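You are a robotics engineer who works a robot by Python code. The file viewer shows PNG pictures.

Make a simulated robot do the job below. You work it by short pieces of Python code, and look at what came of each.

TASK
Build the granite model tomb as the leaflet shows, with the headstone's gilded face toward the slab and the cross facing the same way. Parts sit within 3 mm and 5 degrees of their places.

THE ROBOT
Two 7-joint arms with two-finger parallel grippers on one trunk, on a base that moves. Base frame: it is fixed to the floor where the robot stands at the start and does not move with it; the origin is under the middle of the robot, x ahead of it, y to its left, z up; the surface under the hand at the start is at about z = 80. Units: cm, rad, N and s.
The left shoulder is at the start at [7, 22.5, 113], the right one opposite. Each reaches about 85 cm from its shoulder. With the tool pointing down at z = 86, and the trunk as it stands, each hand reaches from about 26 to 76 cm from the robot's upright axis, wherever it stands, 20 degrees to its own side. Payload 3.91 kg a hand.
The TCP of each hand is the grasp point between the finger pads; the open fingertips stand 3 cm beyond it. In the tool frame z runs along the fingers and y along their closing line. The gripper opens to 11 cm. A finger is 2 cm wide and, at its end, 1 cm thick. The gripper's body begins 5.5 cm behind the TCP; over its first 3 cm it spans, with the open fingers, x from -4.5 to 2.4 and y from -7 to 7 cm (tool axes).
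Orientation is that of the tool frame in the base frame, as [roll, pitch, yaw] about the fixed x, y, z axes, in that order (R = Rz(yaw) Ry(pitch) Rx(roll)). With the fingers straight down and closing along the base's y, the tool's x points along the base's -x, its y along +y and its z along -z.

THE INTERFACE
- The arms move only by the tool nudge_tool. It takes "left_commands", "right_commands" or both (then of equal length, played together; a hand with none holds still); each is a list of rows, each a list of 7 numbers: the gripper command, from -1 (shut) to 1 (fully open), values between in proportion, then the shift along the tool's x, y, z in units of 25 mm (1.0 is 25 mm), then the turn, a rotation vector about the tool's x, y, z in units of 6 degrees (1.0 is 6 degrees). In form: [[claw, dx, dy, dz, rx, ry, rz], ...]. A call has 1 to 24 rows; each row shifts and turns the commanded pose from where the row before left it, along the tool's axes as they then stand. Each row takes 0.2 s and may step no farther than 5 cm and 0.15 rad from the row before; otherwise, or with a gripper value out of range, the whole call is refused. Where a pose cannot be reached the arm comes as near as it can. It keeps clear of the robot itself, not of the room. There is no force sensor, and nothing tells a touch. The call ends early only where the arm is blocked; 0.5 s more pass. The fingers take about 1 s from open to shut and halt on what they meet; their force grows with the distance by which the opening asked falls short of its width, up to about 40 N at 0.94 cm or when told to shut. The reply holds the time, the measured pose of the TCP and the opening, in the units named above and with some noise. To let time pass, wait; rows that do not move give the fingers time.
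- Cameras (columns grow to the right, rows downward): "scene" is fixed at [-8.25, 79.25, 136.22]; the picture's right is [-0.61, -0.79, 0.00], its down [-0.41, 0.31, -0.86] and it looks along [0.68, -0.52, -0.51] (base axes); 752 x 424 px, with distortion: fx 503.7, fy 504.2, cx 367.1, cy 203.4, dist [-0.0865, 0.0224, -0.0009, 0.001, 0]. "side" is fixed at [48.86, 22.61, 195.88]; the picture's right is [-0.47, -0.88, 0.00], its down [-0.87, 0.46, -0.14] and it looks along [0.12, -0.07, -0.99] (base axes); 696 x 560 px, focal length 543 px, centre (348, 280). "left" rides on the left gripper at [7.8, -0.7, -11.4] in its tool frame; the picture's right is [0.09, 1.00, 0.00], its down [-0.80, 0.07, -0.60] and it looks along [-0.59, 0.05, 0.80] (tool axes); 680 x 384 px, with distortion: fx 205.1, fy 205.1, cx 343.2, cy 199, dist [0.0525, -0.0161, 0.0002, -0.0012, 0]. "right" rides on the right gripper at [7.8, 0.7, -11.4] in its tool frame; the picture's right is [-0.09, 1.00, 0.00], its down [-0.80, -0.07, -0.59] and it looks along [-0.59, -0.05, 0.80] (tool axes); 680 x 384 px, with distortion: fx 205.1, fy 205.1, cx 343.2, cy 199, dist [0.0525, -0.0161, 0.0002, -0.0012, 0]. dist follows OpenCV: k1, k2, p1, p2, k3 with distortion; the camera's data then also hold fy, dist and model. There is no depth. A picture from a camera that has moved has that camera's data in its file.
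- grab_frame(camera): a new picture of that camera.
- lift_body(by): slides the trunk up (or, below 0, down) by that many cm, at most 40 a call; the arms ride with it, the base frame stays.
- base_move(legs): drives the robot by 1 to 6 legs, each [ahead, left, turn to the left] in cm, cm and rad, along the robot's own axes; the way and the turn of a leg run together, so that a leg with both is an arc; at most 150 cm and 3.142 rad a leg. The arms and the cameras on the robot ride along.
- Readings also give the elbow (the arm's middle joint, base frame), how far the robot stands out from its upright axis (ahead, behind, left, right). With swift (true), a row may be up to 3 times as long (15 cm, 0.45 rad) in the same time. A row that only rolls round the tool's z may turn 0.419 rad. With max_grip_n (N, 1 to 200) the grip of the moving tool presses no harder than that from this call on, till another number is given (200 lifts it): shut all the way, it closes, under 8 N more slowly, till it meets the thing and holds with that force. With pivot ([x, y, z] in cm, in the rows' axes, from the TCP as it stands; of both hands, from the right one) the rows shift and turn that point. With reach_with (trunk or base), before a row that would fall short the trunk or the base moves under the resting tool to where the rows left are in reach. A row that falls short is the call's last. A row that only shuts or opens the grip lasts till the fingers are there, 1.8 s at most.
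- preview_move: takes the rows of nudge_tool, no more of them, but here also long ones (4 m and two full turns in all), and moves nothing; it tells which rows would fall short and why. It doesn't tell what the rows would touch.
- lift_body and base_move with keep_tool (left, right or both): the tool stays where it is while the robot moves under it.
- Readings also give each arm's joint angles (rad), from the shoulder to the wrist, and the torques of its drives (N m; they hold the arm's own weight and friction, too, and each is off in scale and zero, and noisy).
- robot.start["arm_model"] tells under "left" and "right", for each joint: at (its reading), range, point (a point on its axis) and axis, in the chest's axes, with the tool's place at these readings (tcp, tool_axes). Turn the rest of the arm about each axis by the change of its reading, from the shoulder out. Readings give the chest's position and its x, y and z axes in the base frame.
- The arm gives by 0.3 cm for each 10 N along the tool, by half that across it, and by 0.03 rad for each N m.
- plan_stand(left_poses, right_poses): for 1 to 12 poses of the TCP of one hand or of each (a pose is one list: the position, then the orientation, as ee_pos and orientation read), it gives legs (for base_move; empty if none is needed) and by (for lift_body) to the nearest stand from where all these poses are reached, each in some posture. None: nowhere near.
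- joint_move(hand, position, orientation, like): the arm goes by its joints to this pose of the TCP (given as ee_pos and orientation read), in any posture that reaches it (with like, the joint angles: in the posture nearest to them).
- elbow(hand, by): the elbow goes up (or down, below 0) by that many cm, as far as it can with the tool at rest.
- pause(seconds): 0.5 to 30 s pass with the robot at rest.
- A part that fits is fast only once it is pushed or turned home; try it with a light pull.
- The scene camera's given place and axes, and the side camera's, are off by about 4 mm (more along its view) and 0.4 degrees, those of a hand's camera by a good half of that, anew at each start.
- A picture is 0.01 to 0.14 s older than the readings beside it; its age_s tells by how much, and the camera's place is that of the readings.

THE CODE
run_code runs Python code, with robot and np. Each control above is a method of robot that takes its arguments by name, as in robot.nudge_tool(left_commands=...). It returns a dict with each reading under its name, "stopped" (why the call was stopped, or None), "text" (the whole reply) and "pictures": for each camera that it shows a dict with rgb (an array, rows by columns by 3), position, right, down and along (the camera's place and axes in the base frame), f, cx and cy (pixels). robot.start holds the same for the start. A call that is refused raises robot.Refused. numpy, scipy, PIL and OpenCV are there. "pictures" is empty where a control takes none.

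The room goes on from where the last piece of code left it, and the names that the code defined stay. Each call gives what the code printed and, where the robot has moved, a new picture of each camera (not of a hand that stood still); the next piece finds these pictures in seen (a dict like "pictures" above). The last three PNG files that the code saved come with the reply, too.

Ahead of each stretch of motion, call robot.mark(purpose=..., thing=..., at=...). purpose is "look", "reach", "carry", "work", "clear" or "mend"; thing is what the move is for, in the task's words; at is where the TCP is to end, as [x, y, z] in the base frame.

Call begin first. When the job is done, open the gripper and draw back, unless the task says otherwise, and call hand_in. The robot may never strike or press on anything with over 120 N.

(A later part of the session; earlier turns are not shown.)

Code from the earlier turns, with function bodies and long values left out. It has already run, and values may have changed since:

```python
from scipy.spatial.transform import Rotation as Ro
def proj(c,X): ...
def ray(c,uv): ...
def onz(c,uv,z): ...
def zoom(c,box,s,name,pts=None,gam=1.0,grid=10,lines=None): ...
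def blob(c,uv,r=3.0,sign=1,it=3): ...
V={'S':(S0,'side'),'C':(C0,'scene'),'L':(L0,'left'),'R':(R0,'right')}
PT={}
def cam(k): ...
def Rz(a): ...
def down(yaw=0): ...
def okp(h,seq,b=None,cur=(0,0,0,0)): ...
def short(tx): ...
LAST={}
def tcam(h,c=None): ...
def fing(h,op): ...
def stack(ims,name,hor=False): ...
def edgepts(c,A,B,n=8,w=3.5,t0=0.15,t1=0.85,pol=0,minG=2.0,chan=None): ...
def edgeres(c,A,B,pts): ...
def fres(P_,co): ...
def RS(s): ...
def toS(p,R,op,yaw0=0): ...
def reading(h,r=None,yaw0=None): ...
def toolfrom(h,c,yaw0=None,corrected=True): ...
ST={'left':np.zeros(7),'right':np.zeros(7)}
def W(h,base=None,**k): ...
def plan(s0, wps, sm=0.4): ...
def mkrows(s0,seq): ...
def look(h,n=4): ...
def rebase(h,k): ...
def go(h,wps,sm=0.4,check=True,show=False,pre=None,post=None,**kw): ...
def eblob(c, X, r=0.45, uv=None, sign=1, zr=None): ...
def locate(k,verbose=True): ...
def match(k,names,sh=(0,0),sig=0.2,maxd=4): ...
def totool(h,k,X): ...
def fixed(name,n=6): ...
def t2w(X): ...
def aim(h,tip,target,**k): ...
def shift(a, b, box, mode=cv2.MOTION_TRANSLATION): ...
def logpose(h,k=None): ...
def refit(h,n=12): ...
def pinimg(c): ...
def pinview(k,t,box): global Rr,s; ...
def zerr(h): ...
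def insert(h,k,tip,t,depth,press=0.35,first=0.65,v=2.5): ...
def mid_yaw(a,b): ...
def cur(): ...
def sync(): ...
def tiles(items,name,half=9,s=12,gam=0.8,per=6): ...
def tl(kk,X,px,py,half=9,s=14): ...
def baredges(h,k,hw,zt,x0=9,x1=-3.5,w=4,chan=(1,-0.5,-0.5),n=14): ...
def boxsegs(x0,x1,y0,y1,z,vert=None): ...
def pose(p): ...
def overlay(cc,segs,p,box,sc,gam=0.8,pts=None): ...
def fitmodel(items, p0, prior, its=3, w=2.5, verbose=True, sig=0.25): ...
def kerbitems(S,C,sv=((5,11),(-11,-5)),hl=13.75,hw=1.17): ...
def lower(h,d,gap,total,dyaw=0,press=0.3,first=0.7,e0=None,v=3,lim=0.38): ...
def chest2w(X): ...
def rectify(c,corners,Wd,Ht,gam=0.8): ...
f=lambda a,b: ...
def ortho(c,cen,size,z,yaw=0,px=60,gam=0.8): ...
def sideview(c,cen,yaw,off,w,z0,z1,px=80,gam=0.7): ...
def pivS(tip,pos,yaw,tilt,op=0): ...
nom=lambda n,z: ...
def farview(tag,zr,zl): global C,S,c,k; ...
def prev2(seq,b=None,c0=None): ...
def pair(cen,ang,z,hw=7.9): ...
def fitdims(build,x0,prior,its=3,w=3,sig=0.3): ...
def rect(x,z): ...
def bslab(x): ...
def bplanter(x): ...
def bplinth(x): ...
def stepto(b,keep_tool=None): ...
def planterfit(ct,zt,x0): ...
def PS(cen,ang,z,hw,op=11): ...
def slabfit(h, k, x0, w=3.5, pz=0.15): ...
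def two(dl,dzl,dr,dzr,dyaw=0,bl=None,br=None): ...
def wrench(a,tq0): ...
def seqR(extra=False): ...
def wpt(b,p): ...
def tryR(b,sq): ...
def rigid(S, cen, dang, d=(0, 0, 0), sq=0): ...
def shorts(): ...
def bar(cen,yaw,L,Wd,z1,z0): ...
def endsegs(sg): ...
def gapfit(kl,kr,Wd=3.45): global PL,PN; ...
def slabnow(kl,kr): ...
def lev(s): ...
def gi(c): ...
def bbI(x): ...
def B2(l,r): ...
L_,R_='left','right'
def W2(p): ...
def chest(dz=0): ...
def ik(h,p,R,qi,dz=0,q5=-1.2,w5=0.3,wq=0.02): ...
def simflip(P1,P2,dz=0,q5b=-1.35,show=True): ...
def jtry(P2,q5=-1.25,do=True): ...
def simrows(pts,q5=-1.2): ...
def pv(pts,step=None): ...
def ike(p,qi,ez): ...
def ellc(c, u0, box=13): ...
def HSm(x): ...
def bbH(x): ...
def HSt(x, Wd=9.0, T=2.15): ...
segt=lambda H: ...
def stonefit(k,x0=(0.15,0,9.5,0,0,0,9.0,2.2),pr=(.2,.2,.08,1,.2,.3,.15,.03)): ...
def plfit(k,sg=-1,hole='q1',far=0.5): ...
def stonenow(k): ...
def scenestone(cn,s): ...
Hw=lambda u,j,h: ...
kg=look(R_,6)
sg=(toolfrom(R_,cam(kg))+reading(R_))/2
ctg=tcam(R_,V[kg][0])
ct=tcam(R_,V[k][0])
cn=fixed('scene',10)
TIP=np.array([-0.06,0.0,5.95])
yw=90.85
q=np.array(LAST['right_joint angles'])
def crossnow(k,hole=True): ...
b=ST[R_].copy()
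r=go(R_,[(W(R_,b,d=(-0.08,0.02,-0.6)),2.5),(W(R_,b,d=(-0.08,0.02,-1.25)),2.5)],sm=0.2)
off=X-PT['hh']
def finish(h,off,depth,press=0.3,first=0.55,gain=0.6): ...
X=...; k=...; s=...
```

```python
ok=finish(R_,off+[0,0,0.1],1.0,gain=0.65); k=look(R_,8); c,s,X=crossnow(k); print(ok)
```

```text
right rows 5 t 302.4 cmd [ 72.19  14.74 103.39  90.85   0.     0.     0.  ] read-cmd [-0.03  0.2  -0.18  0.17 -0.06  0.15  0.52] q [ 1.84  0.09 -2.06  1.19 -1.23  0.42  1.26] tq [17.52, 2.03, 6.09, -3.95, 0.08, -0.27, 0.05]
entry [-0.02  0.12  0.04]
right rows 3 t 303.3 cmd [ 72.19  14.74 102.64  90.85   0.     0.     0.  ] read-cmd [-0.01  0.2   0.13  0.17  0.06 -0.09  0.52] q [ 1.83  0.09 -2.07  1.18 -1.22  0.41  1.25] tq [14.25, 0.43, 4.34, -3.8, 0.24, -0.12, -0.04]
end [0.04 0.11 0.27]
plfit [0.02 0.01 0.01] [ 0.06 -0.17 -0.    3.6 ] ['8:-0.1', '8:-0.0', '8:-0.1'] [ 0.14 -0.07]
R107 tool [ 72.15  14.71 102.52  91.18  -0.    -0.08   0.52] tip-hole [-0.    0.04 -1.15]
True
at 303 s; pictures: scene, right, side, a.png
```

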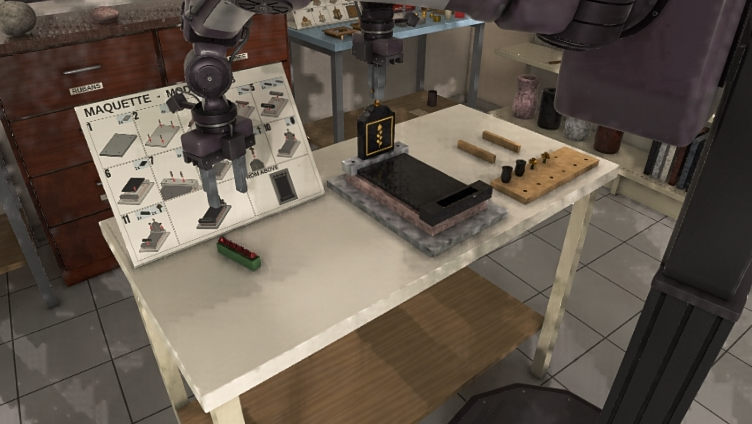

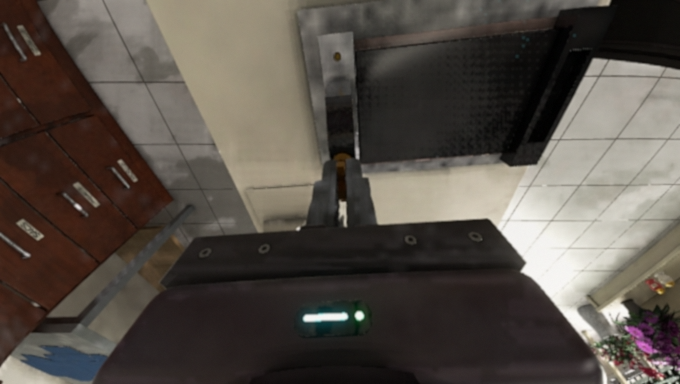

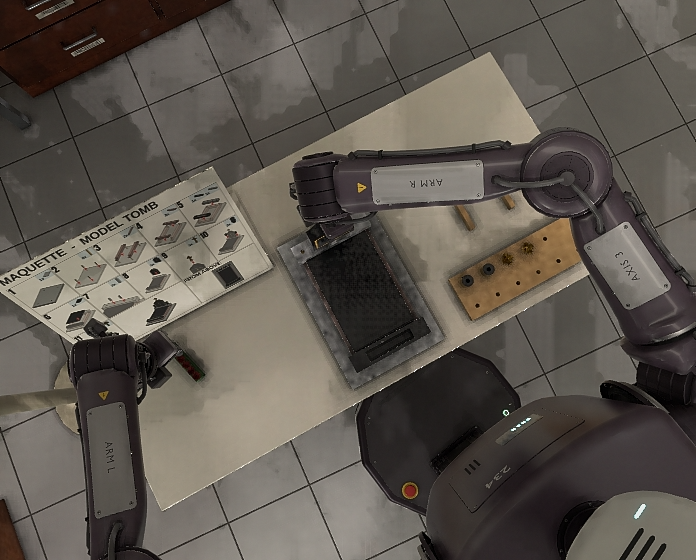

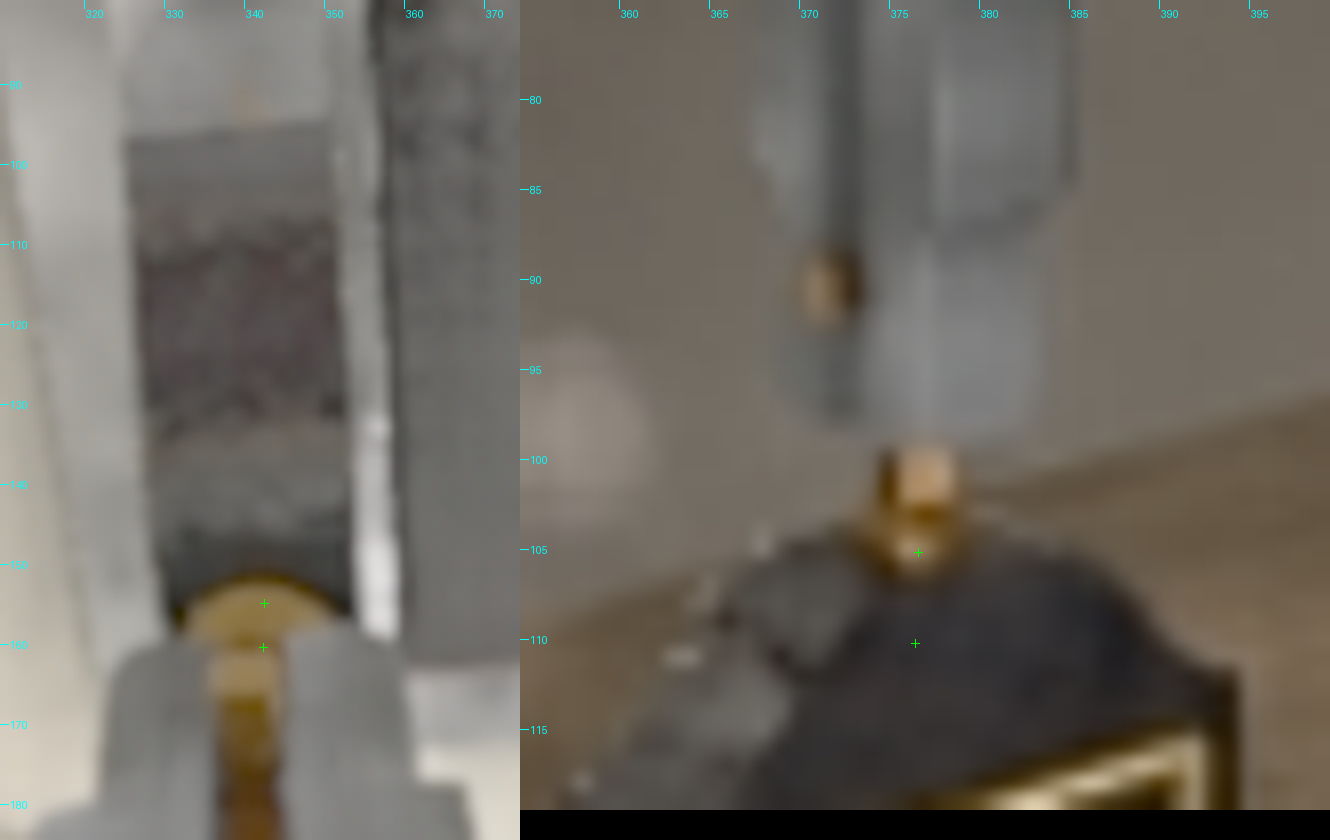

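```python
cn=fixed('scene',12); cs=fixed('side',12)
ims=[zoom(cn,(495,145,555,185),22,None,gam=0.6,grid=5,pts=proj(cn,[PT['v1'],nom('v1',81.22),PT['v2'],nom('v2',81.22)]))]
c=cam('L61'); ims.append(zoom(c,(290,15,550,105),5,None,gam=0.6))
stack(ims,'a.png')
ims=[zoom(cam('R85') if False else cam('R84'),(450,0,540,70),8,None,gam=0.55),zoom(cam('R102'),(320,195,375,235),12,None,gam=0.6)]
stack(ims,'b.png',hor=True)
sync(); c0=cur()
def Tl(y,t): return down(y)@Ro.from_euler('y',-t,degrees=True).as_matrix()
print('z axis',Tl(90,15)[:,2],toS(np.zeros(3),Tl(90,15),0,90),toS(np.zeros(3),Tl(180,15),0,180),toS(np.zeros(3),Tl(270,15),0,270))
T_=15
SQ3={'v':[((70,6,104),90.8),((58,-5,96),Tl(90,8)),((51.2,-11.4,89),Tl(90,T_)),((51.2,-11.4,85.3),Tl(90,T_)),((51.2,-11.4,92),Tl(90,T_)),((72.3,7,95),Tl(90,T_)),((72.3,7.7,90.3),Tl(90,T_)),((72.3,4,95),Tl(90,T_)),((62,-2,93),Tl(135,T_)),((51.6,-5.9,89),Tl(180,T_)),((51.6,-5.9,85.3),Tl(180,T_)),((51.6,-5.9,93),Tl(180,T_)),((58,16,95),Tl(240,T_)),((63,24,95),Tl(270,T_)),((72.1,23,95),Tl(270,T_)),((72.1,21.8,90.3),Tl(270,T_)),((72.1,24,95),Tl(270,T_))],
'f':[((70,6,104),90.8),((60,10,97),Tl(180,T_)),((60,24,97),Tl(270,T_)),((51.3,-15.5,90),Tl(270,T_)),((51.3,-15.5,85),Tl(270,T_)),((51.3,-15.5,92),Tl(270,T_)),((62,24,98),Tl(270,T_)),((72.1,23,98),Tl(270,T_)),((72.1,21.8,93),Tl(270,T_)),((60,24,98),Tl(270,T_)),((51.8,-21,90),Tl(180,T_)),((51.8,-21,85),Tl(180,T_)),((51.8,-21,90),Tl(180,T_)),((72.3,7,98),Tl(90,T_)),((72.3,7.7,93),Tl(90,T_))]}
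for b in [c0,(16.3,8.4,15,c0[3]),(16.3,8.4,18,c0[3]),(16.3,8.4,21,c0[3]),(16.5,12,15,c0[3]),(16.5,16,10,c0[3]),(16.3,8.4,18,c0[3]-4)]:
    print(np.round(b,1),[(n,okp(R_,sq,b,c0)[1][:120]) for n,sq in SQ3.items()])
```

```text
z axis [ 0.     0.259 -0.966] [ 0.  0.  0. 90. 15. -0.  0.] [  0.   0.   0. 180.   0.  15.   0.] [  0.   0.   0. 270. -15.   0.   0.]
[15.7  8.6  9.8 17. ] [('v', "right hand would fall short: row 14, 15, 16, 17 (row 14: the arm would meet the robot's body; short by 2.4 cm and 0.14 r"), ('f', "right hand would fall short: row 3, 7, 8, 9, 10 (row 3: the arm would meet the robot's body; short by 2.0 cm and 0.227 r")]
[16.3  8.4 15.  17. ] [('v', "right hand would fall short: row 15, 16, 17 (row 15: the arm would meet the robot's body; short by 4.3 cm and 0.0 rad; t"), ('f', "right hand would fall short: row 8, 9 (row 8: the arm would meet the robot's body; short by 2.8 cm and 0.0 rad; another ")]
[16.3  8.4 18.  17. ] [('v', "right hand would fall short: row 17 (row 17: the arm would meet the robot's body; short by 4.6 cm and 0.0 rad; another p"), ('f', 'every row is in reach')]
[16.3  8.4 21.  17. ] [('v', 'every row is in reach'), ('f', 'every row is in reach')]
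[16.5 12.  15.  17. ] [('v', 'every row is in reach'), ('f', 'every row is in reach')]
[16.5 16.  10.  17. ] [('v', 'every row is in reach'), ('f', 'every row is in reach')]
[16.3  8.4 18.  13. ] [('v', "right hand would fall short: row 17 (row 17: the arm would meet the robot's body; short by 1.0 cm and 0.0 rad; another p"), ('f', 'every row is in reach')]
at 303 s; pictures: scene, side, a.png, b.png
```

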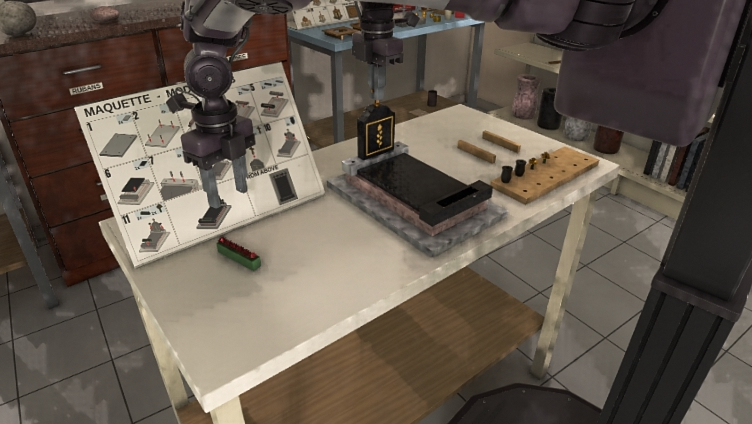

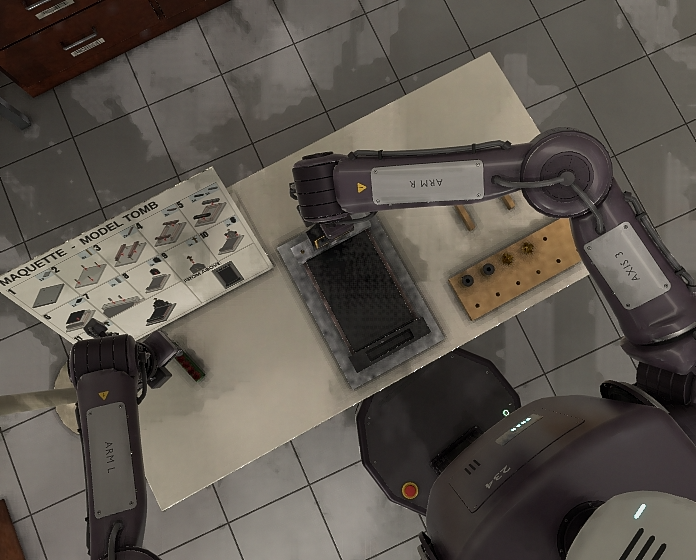

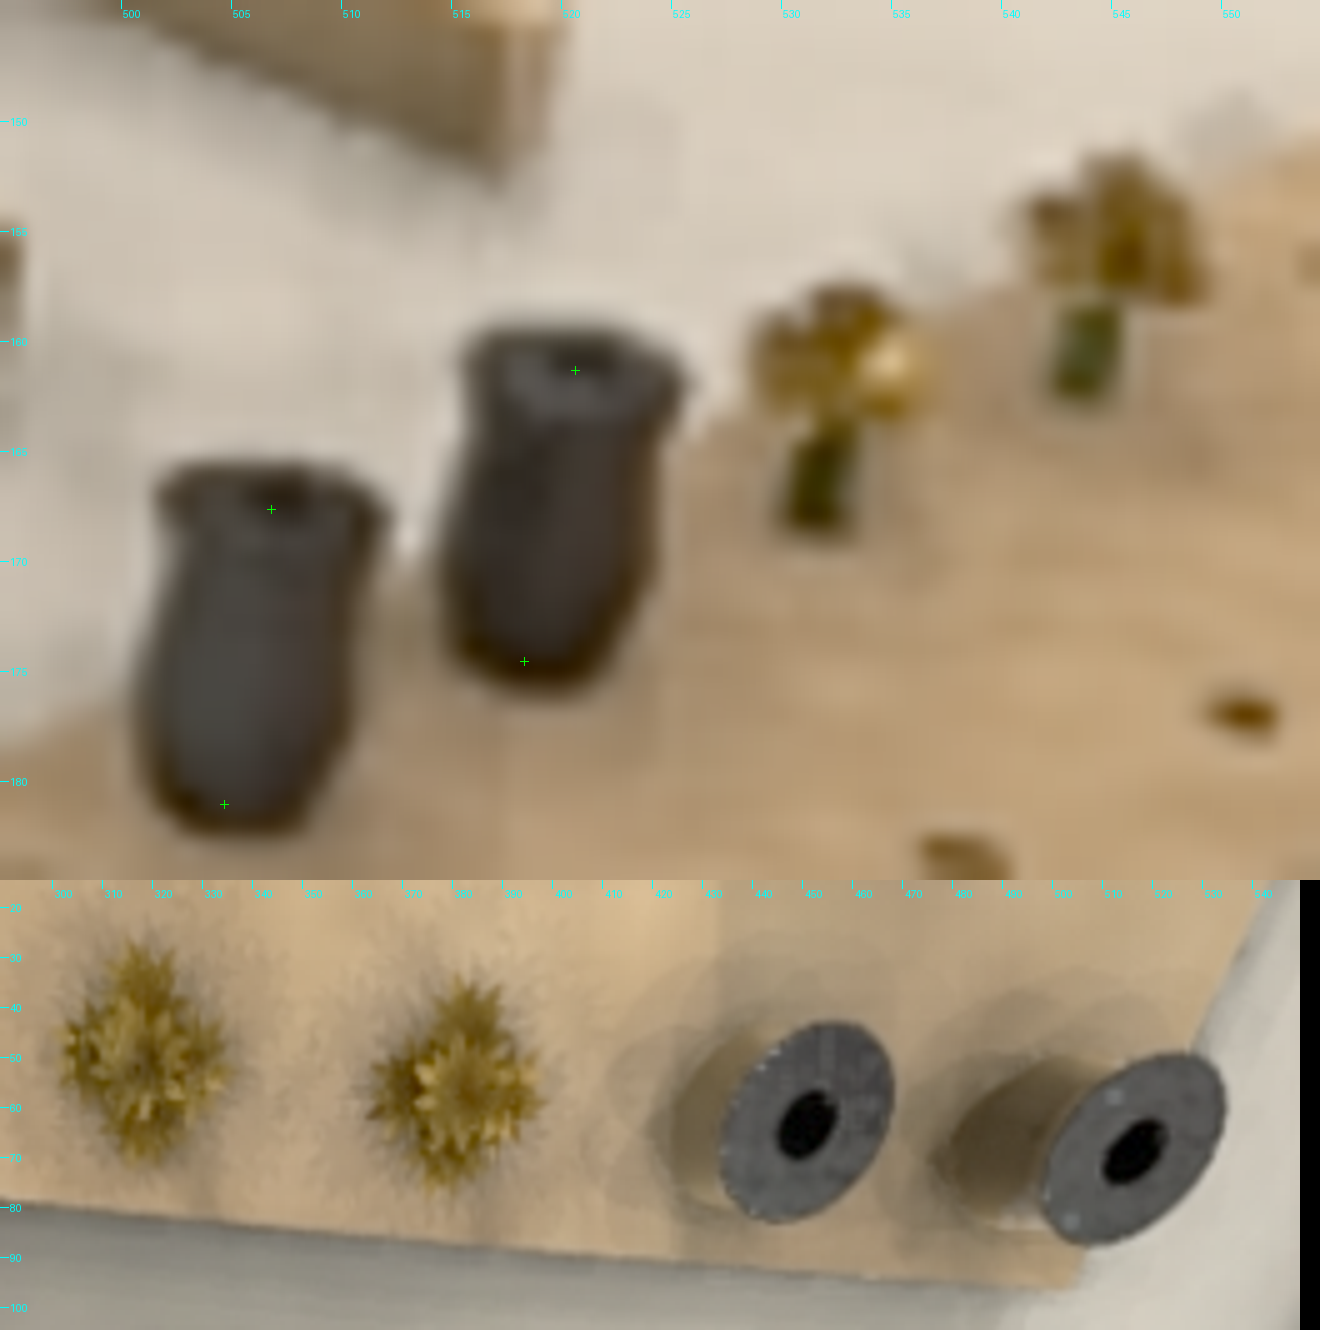

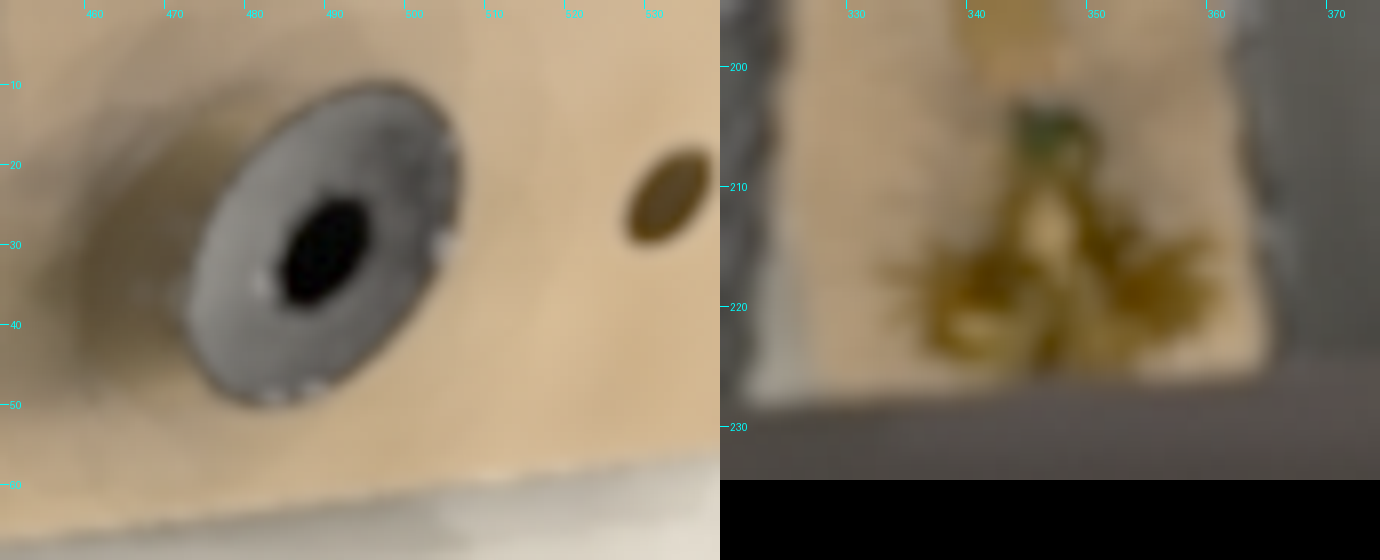

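```python
TH=20.; th=np.radians(TH); dn=np.array([np.sin(th),0,np.cos(th)]); VB=np.array([0,0,1.65])+2.2*dn
def tl(y,t=TH): return (Rz(y-90)@[t,0,0])[:2]
robot.mark(purpose='clear',thing='cross',at=[72.2,9,106.5])
r=go(R_,[(W(R_,z=106.6,op=3.4),6)],pre=3.0)
k=look(R_,8); c=cam(k); cn=fixed('scene',10); print(k)
stack([zoom(c,(310,80,375,200),7,None,gam=0.6),zoom(cn,(355,70,400,120),17,None,gam=0.7,grid=5)],'a.png',hor=True)
robot.mark(purpose='reach',thing='vase',at=[51.25,-11.5,85])
v2=np.r_[51.25,-10.93,81.22]
r=go(R_,[(W(R_,p=(69,8,106),op=4,tilt=tl(90,3)),16),(W(R_,p=(58,-5,97),op=4.5,tilt=tl(90,14),yaw=90),22),(aim(R_,VB,v2+[0.2,0.2,6.2],op=4.5,tilt=tl(90),yaw=90),18),(aim(R_,VB,v2+[0,0,4.0],op=4.5,tilt=tl(90),yaw=90),6)])
k=look(R_,6); c=cam(k); print(k,toolfrom(R_,c).round(2),cur())
zoom(c,(290,110,400,230),8,'b.png',gam=0.65,pts=proj(c,[v2,v2+[0,0,3.43],PT['v1']]))
```

```text
right rows 7 t 305.6 cmd [ 72.19  14.74 106.6   90.85   0.     0.     3.4 ] read-cmd [-0.01 -0.03 -0.21  0.17 -0.17  0.15 -0.1 ] q [ 1.89  0.1  -2.04  1.2  -1.28  0.45  1.24] tq [17.87, 1.49, 5.64, -4.23, 0.01, -0.16, -0.08]
R108
right rows 14 t 309.5 cmd [ 51.25 -11.49  88.97  90.    20.     0.     4.5 ] read-cmd [ 0.11  0.08 -0.12  0.    0.05  0.09 -0.01] q [ 1.61  1.43 -2.26  2.17 -0.75 -0.09  0.75] tq [6.37, -0.52, 5.28, 1.55, 0.56, 0.02, -0.07]
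R109 [ 51.44 -11.45  88.66  90.02  20.     0.15   4.49] (np.float64(15.795884512596498), np.float64(8.301640782708557), np.float64(9.840037281080072), np.float64(16.620000000000005))
at 309 s; pictures: scene, right, side, a.png, b.png
```

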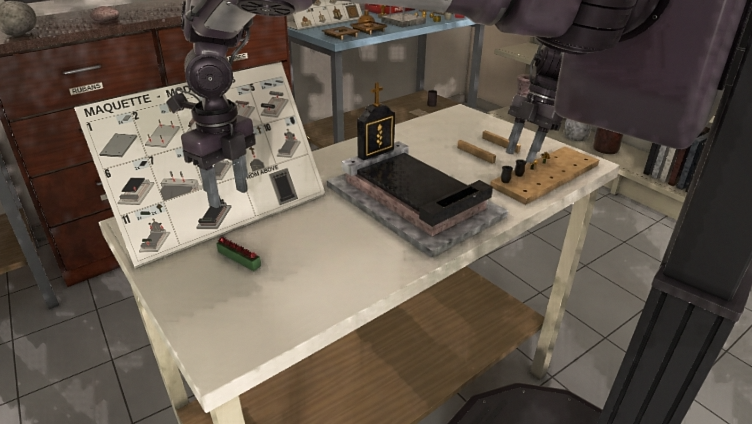

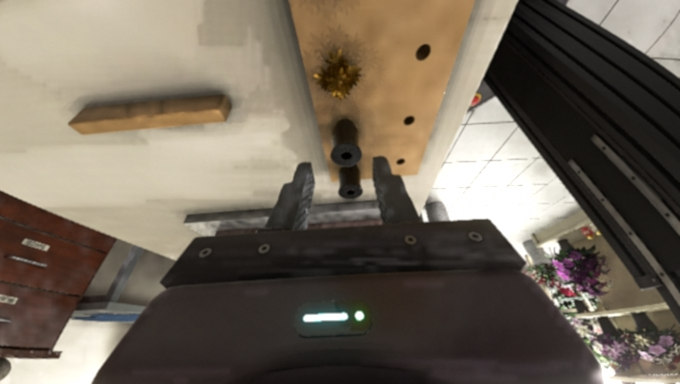

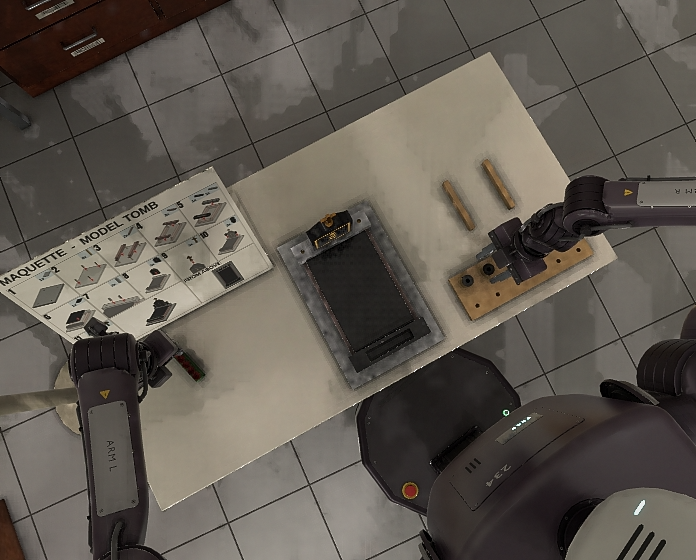

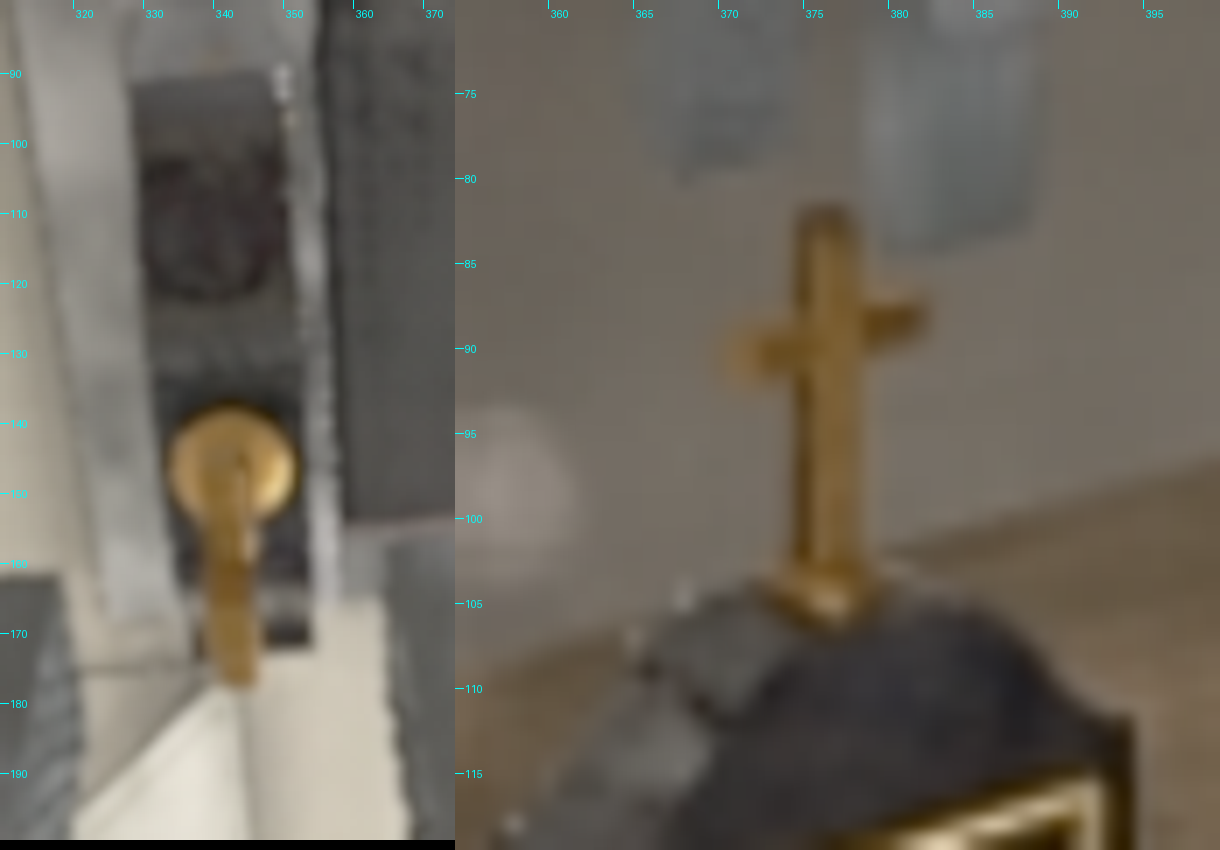

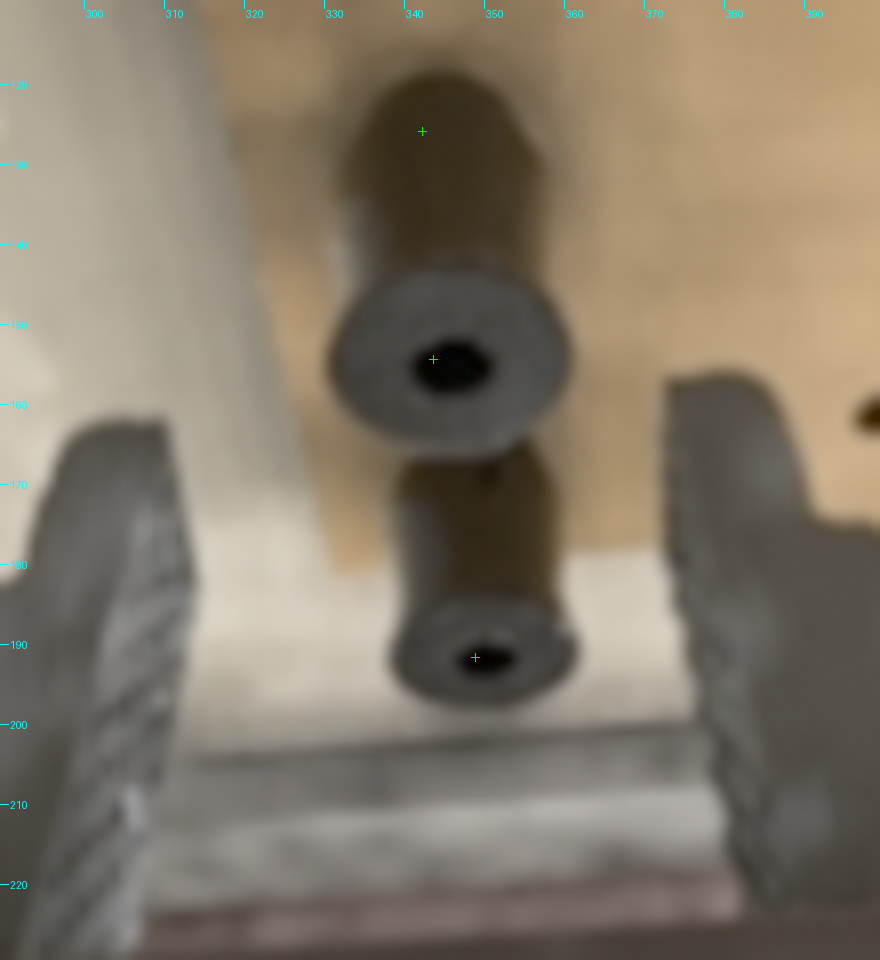

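```python
def vasetop(k,u0=None,z=84.65,guess=None):
    c=cam(k); u=eblob(c,guess,uv=u0); return onz(c,np.array([u]),z)[0],u
Xv,u=vasetop(k,(346,155),guess=v2+[0,0,3.43]); s=toolfrom(R_,cam(k)); s[2]=(s[2]+reading(R_)[2])/2
d=np.r_[Xv[:2],81.22]-(s[:3]+RS(s)@VB); print(Xv,d); b=ST[R_].copy(); d[:2]*=0.85
r=go(R_,[(W(R_,b,d=d*[1,1,0.4],op=4.2),4),(W(R_,b,d=d,op=3.8),4)])
k=look(R_,6); ct=tcam(R_,V[k][0]); print(toolfrom(R_,cam(k)).round(2))
zoom(ct,(300,120,385,220),9,'a.png',gam=0.65,pts=proj(ct,[VB,VB-3.43*dn]))
```

```text
[ 51.077 -10.803  84.65 ] [-0.354  0.084 -3.786]
right rows 7 t 311.6 cmd [ 50.95 -11.42  85.18  90.    20.     0.     3.8 ] read-cmd [-0.07  0.17 -0.17  0.12 -0.   -0.15  0.03] q [ 1.38  1.36 -2.17  2.08 -0.63 -0.13  0.7 ] tq [6.56, 1.65, 5.26, 1.81, 0.38, 0.06, -0.02]
[ 50.91 -11.21  84.95  90.15  19.84  -0.08   3.83]
at 312 s; pictures: scene, right, side, a.png
```

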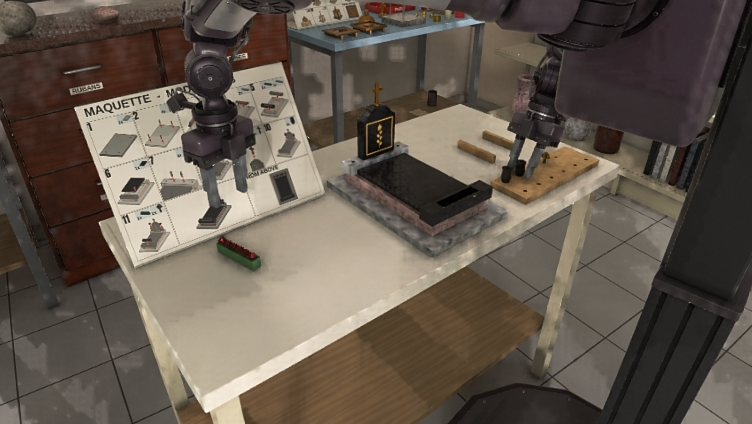

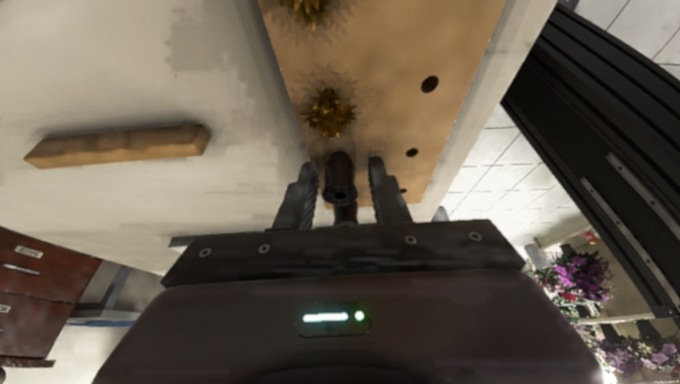

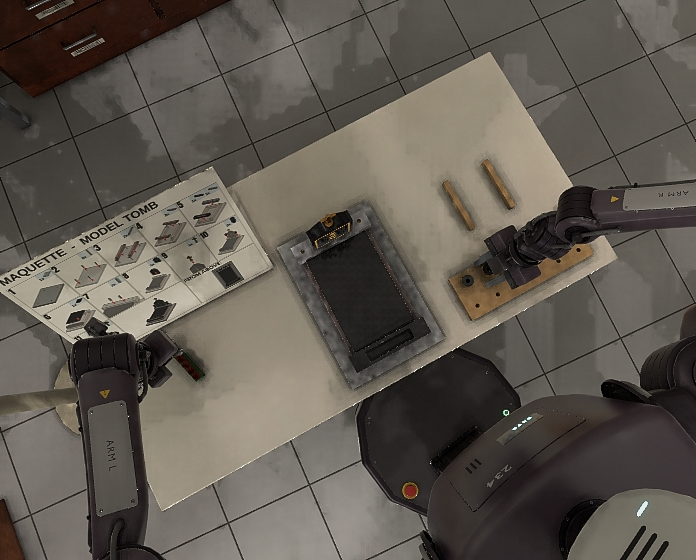

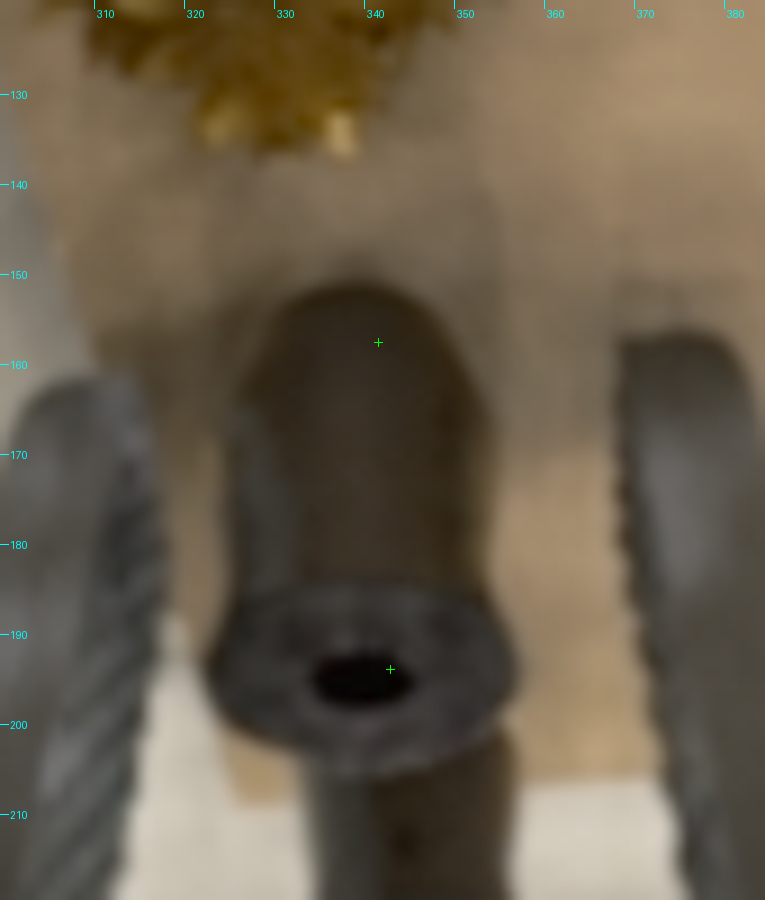

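```python
r=go(R_,[(W(R_,d=(0.14,0.03,0),op=3.0),2)],sm=0.2,post=0,max_grip_n=25); print(r['right_opening'])
kg=look(R_,6); sg=(toolfrom(R_,cam(kg))+reading(R_))/2; print(kg,sg.round(2)); ctg=tcam(R_,V[kg][0])
assert 1.8<r['right_opening']<2.7
robot.mark(purpose='carry',thing='vase',at=[72.33,7.6,90])
r=go(R_,[(W(R_,d=(0,0,1.6)),3),(W(R_,d=(0,0,3.3)),7)])
k=look(R_,8); ct=tcam(R_,V[k][0]); print(k,r['right_opening']); cn=fixed('scene',10); s=toolfrom(R_,cam(k)); Rr=RS(s)
stack([zoom(c_,(315,125,370,215),10,None,gam=0.6,grid=5,pts=proj(ct,[VB,VB+dn,VB-3.43*dn])) for c_ in(ctg,ct)]+[zoom(cn,(505,135,540,180),16,None,gam=0.7,grid=5,pts=proj(cn,[t2w(VB),t2w(VB+dn)]))],'a.png',hor=True)
```

```text
right rows 3 t 312.8 cmd [ 51.09 -11.39  85.18  90.    20.     0.     0.  ] read-cmd [-0.01  0.12 -0.23  0.   -0.18  0.09  2.39] q [ 1.38  1.35 -2.16  2.08 -0.64 -0.13  0.71] tq [7.22, 2.21, 5.1, 2.15, 0.44, 0.26, -0.06]
2.39
R111 [ 51.08 -11.31  84.95  90.08  19.83   0.08   2.39]
right rows 6 t 314.3 cmd [ 51.09 -11.39  88.48  90.    20.     0.     0.  ] read-cmd [-0.03  0.17 -0.24  0.   -0.18  0.09  2.39] q [ 1.44  1.42 -2.11  2.15 -0.74 -0.12  0.74] tq [6.79, 0.71, 5.31, 1.34, 0.4, 0.17, -0.05]
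R112 2.39
at 314 s; pictures: scene, right, side, a.png
```

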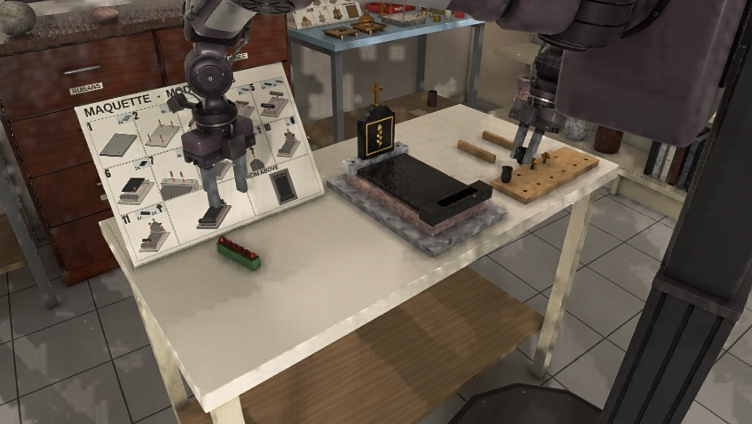

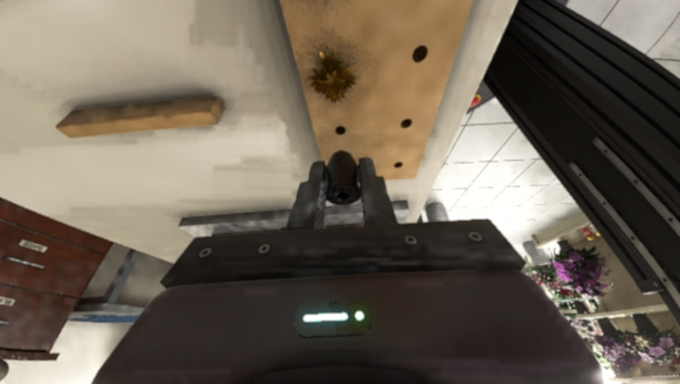

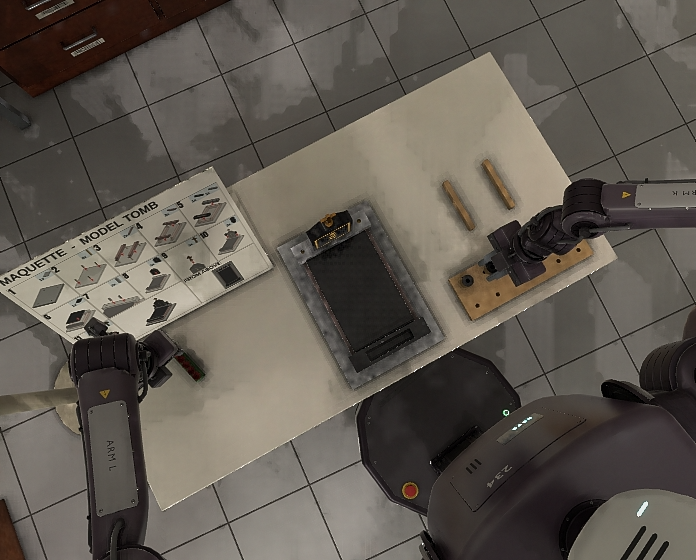

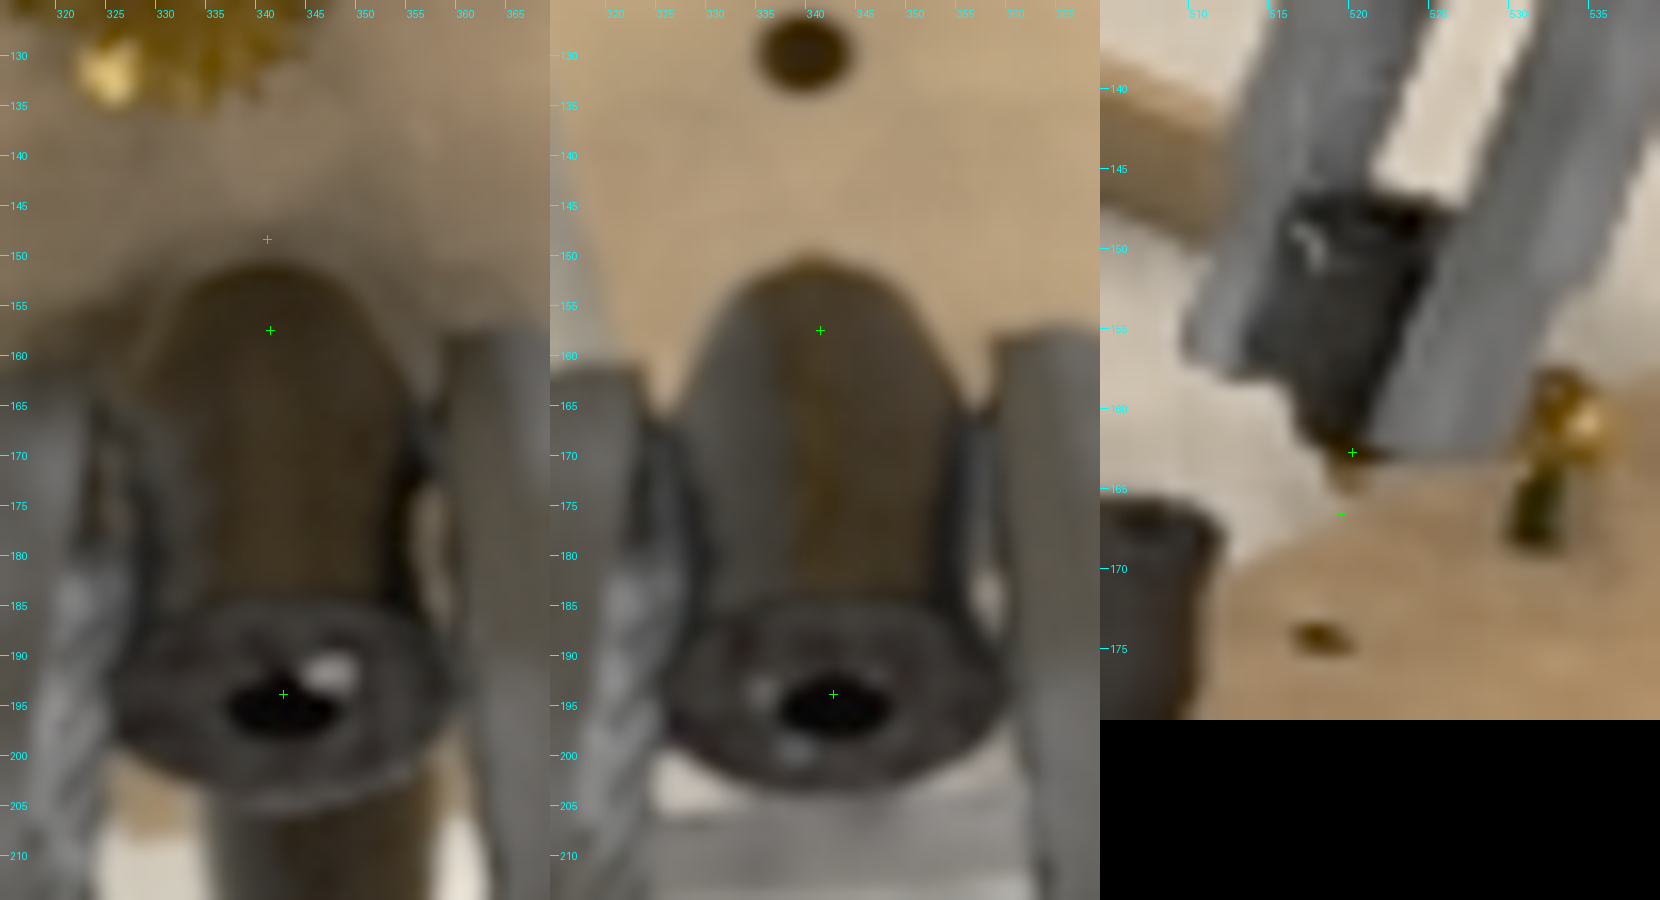

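```python
def tray2tool(u,depth):
    # point on the hand camera's ray through u whose depth along world-down (in the tool) is given
    ct=tcam(R_); v=ray(ct,np.array([u]))[0]; return ct['position']+v*(depth-ct['position']@dn)/(v@dn)
c=cam(k); uh=eblob(c,v2); Xh=onz(c,np.array([uh]),81.22)[0]; print('tray hole',Xh,(Xh-sg[:3])@RS(sg))
dep=sg[2]-81.22; ul=blob(ct,(342.7,195.3),r=7); T1=tray2tool(ul,dep-3.43); VB1=T1+3.43*dn; print(ul,VB1,VB)
VB1[1]=0.0; TIP=VB1+0.6*dn
r=go(R_,[(W(R_,p=(53,-10.5,92)),12),(W(R_,p=(66,1,95)),22),(aim(R_,VB1,PT['q1']+[-0.3,-0.9,4.2],yaw=90.9,tilt=tl(90.9)),16),(aim(R_,VB1,PT['q1']+[0,-0.1,2.2],yaw=90.9,tilt=tl(90.9)),4)])
k=look(R_,8); c=cam(k); s=toolfrom(R_,c); Rr=RS(s); print(k,s.round(2),(t2w(TIP)-PT['q1']).round(2)); cn=fixed('scene',10); cs=fixed('side',10)
HSW=HSm([72.17,14.74,90.95,9.0,2.19,0,0,0]); HS=lambda u,j,h:HSW(u,j,h+86.29-79.66)
PL=bar((72.225,14.743),90.88,16.97,3.6,86.29,84.08)
sgs=[(PL(-1,-1,1),PL(-1,1,1)),(PL(-1,-1,0),PL(-1,1,0)),(PL(-1,-1,1),PL(-.6,-1,1)),(PL(-1,1,1),PL(-.6,1,1)),(HS(-4.5,1,0),HS(-4.5,1,9)),(HS(-4.5,-1,0),HS(-4.5,-1,9))]
stack([zoom(c,(280,70,410,235),6,None,gam=0.65,lines=[proj(c,np.linspace(A,B,4)) for A,B in sgs],pts=proj(c,[PT['q1'],t2w(TIP)])),zoom(cn,(375,100,425,160),12,None,gam=0.7,grid=5,pts=proj(cn,[PT['q1'],t2w(TIP)]))],'a.png',hor=True)
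zoom(cs,(335,195,385,240),16,'b.png',gam=0.6,grid=5,pts=proj(cs,[PT['q1'],t2w(T1)]))
```

```text
tray hole [ 51.132 -10.76   81.22 ] [ 0.748 -0.058  3.697]
[343.069 195.138] [0.634 0.002 3.74 ] [0.752 0.    3.717]
right rows 14 t 318.0 cmd [72.34  7.37 92.22 90.9  20.    0.31  0.  ] read-cmd [ 0.1   0.14 -0.17 -0.16 -0.06 -0.02  2.39] q [ 1.48  0.56 -1.89  1.37 -0.9   0.18  1.01] tq [17.13, 0.85, 7.72, -0.9, 0.69, 0.07, -0.11]
R113 [72.5   7.56 91.93 90.82 19.78  0.2   2.39] [0.17 0.07 1.31]
at 318 s; pictures: scene, right, side, a.png, b.png
```

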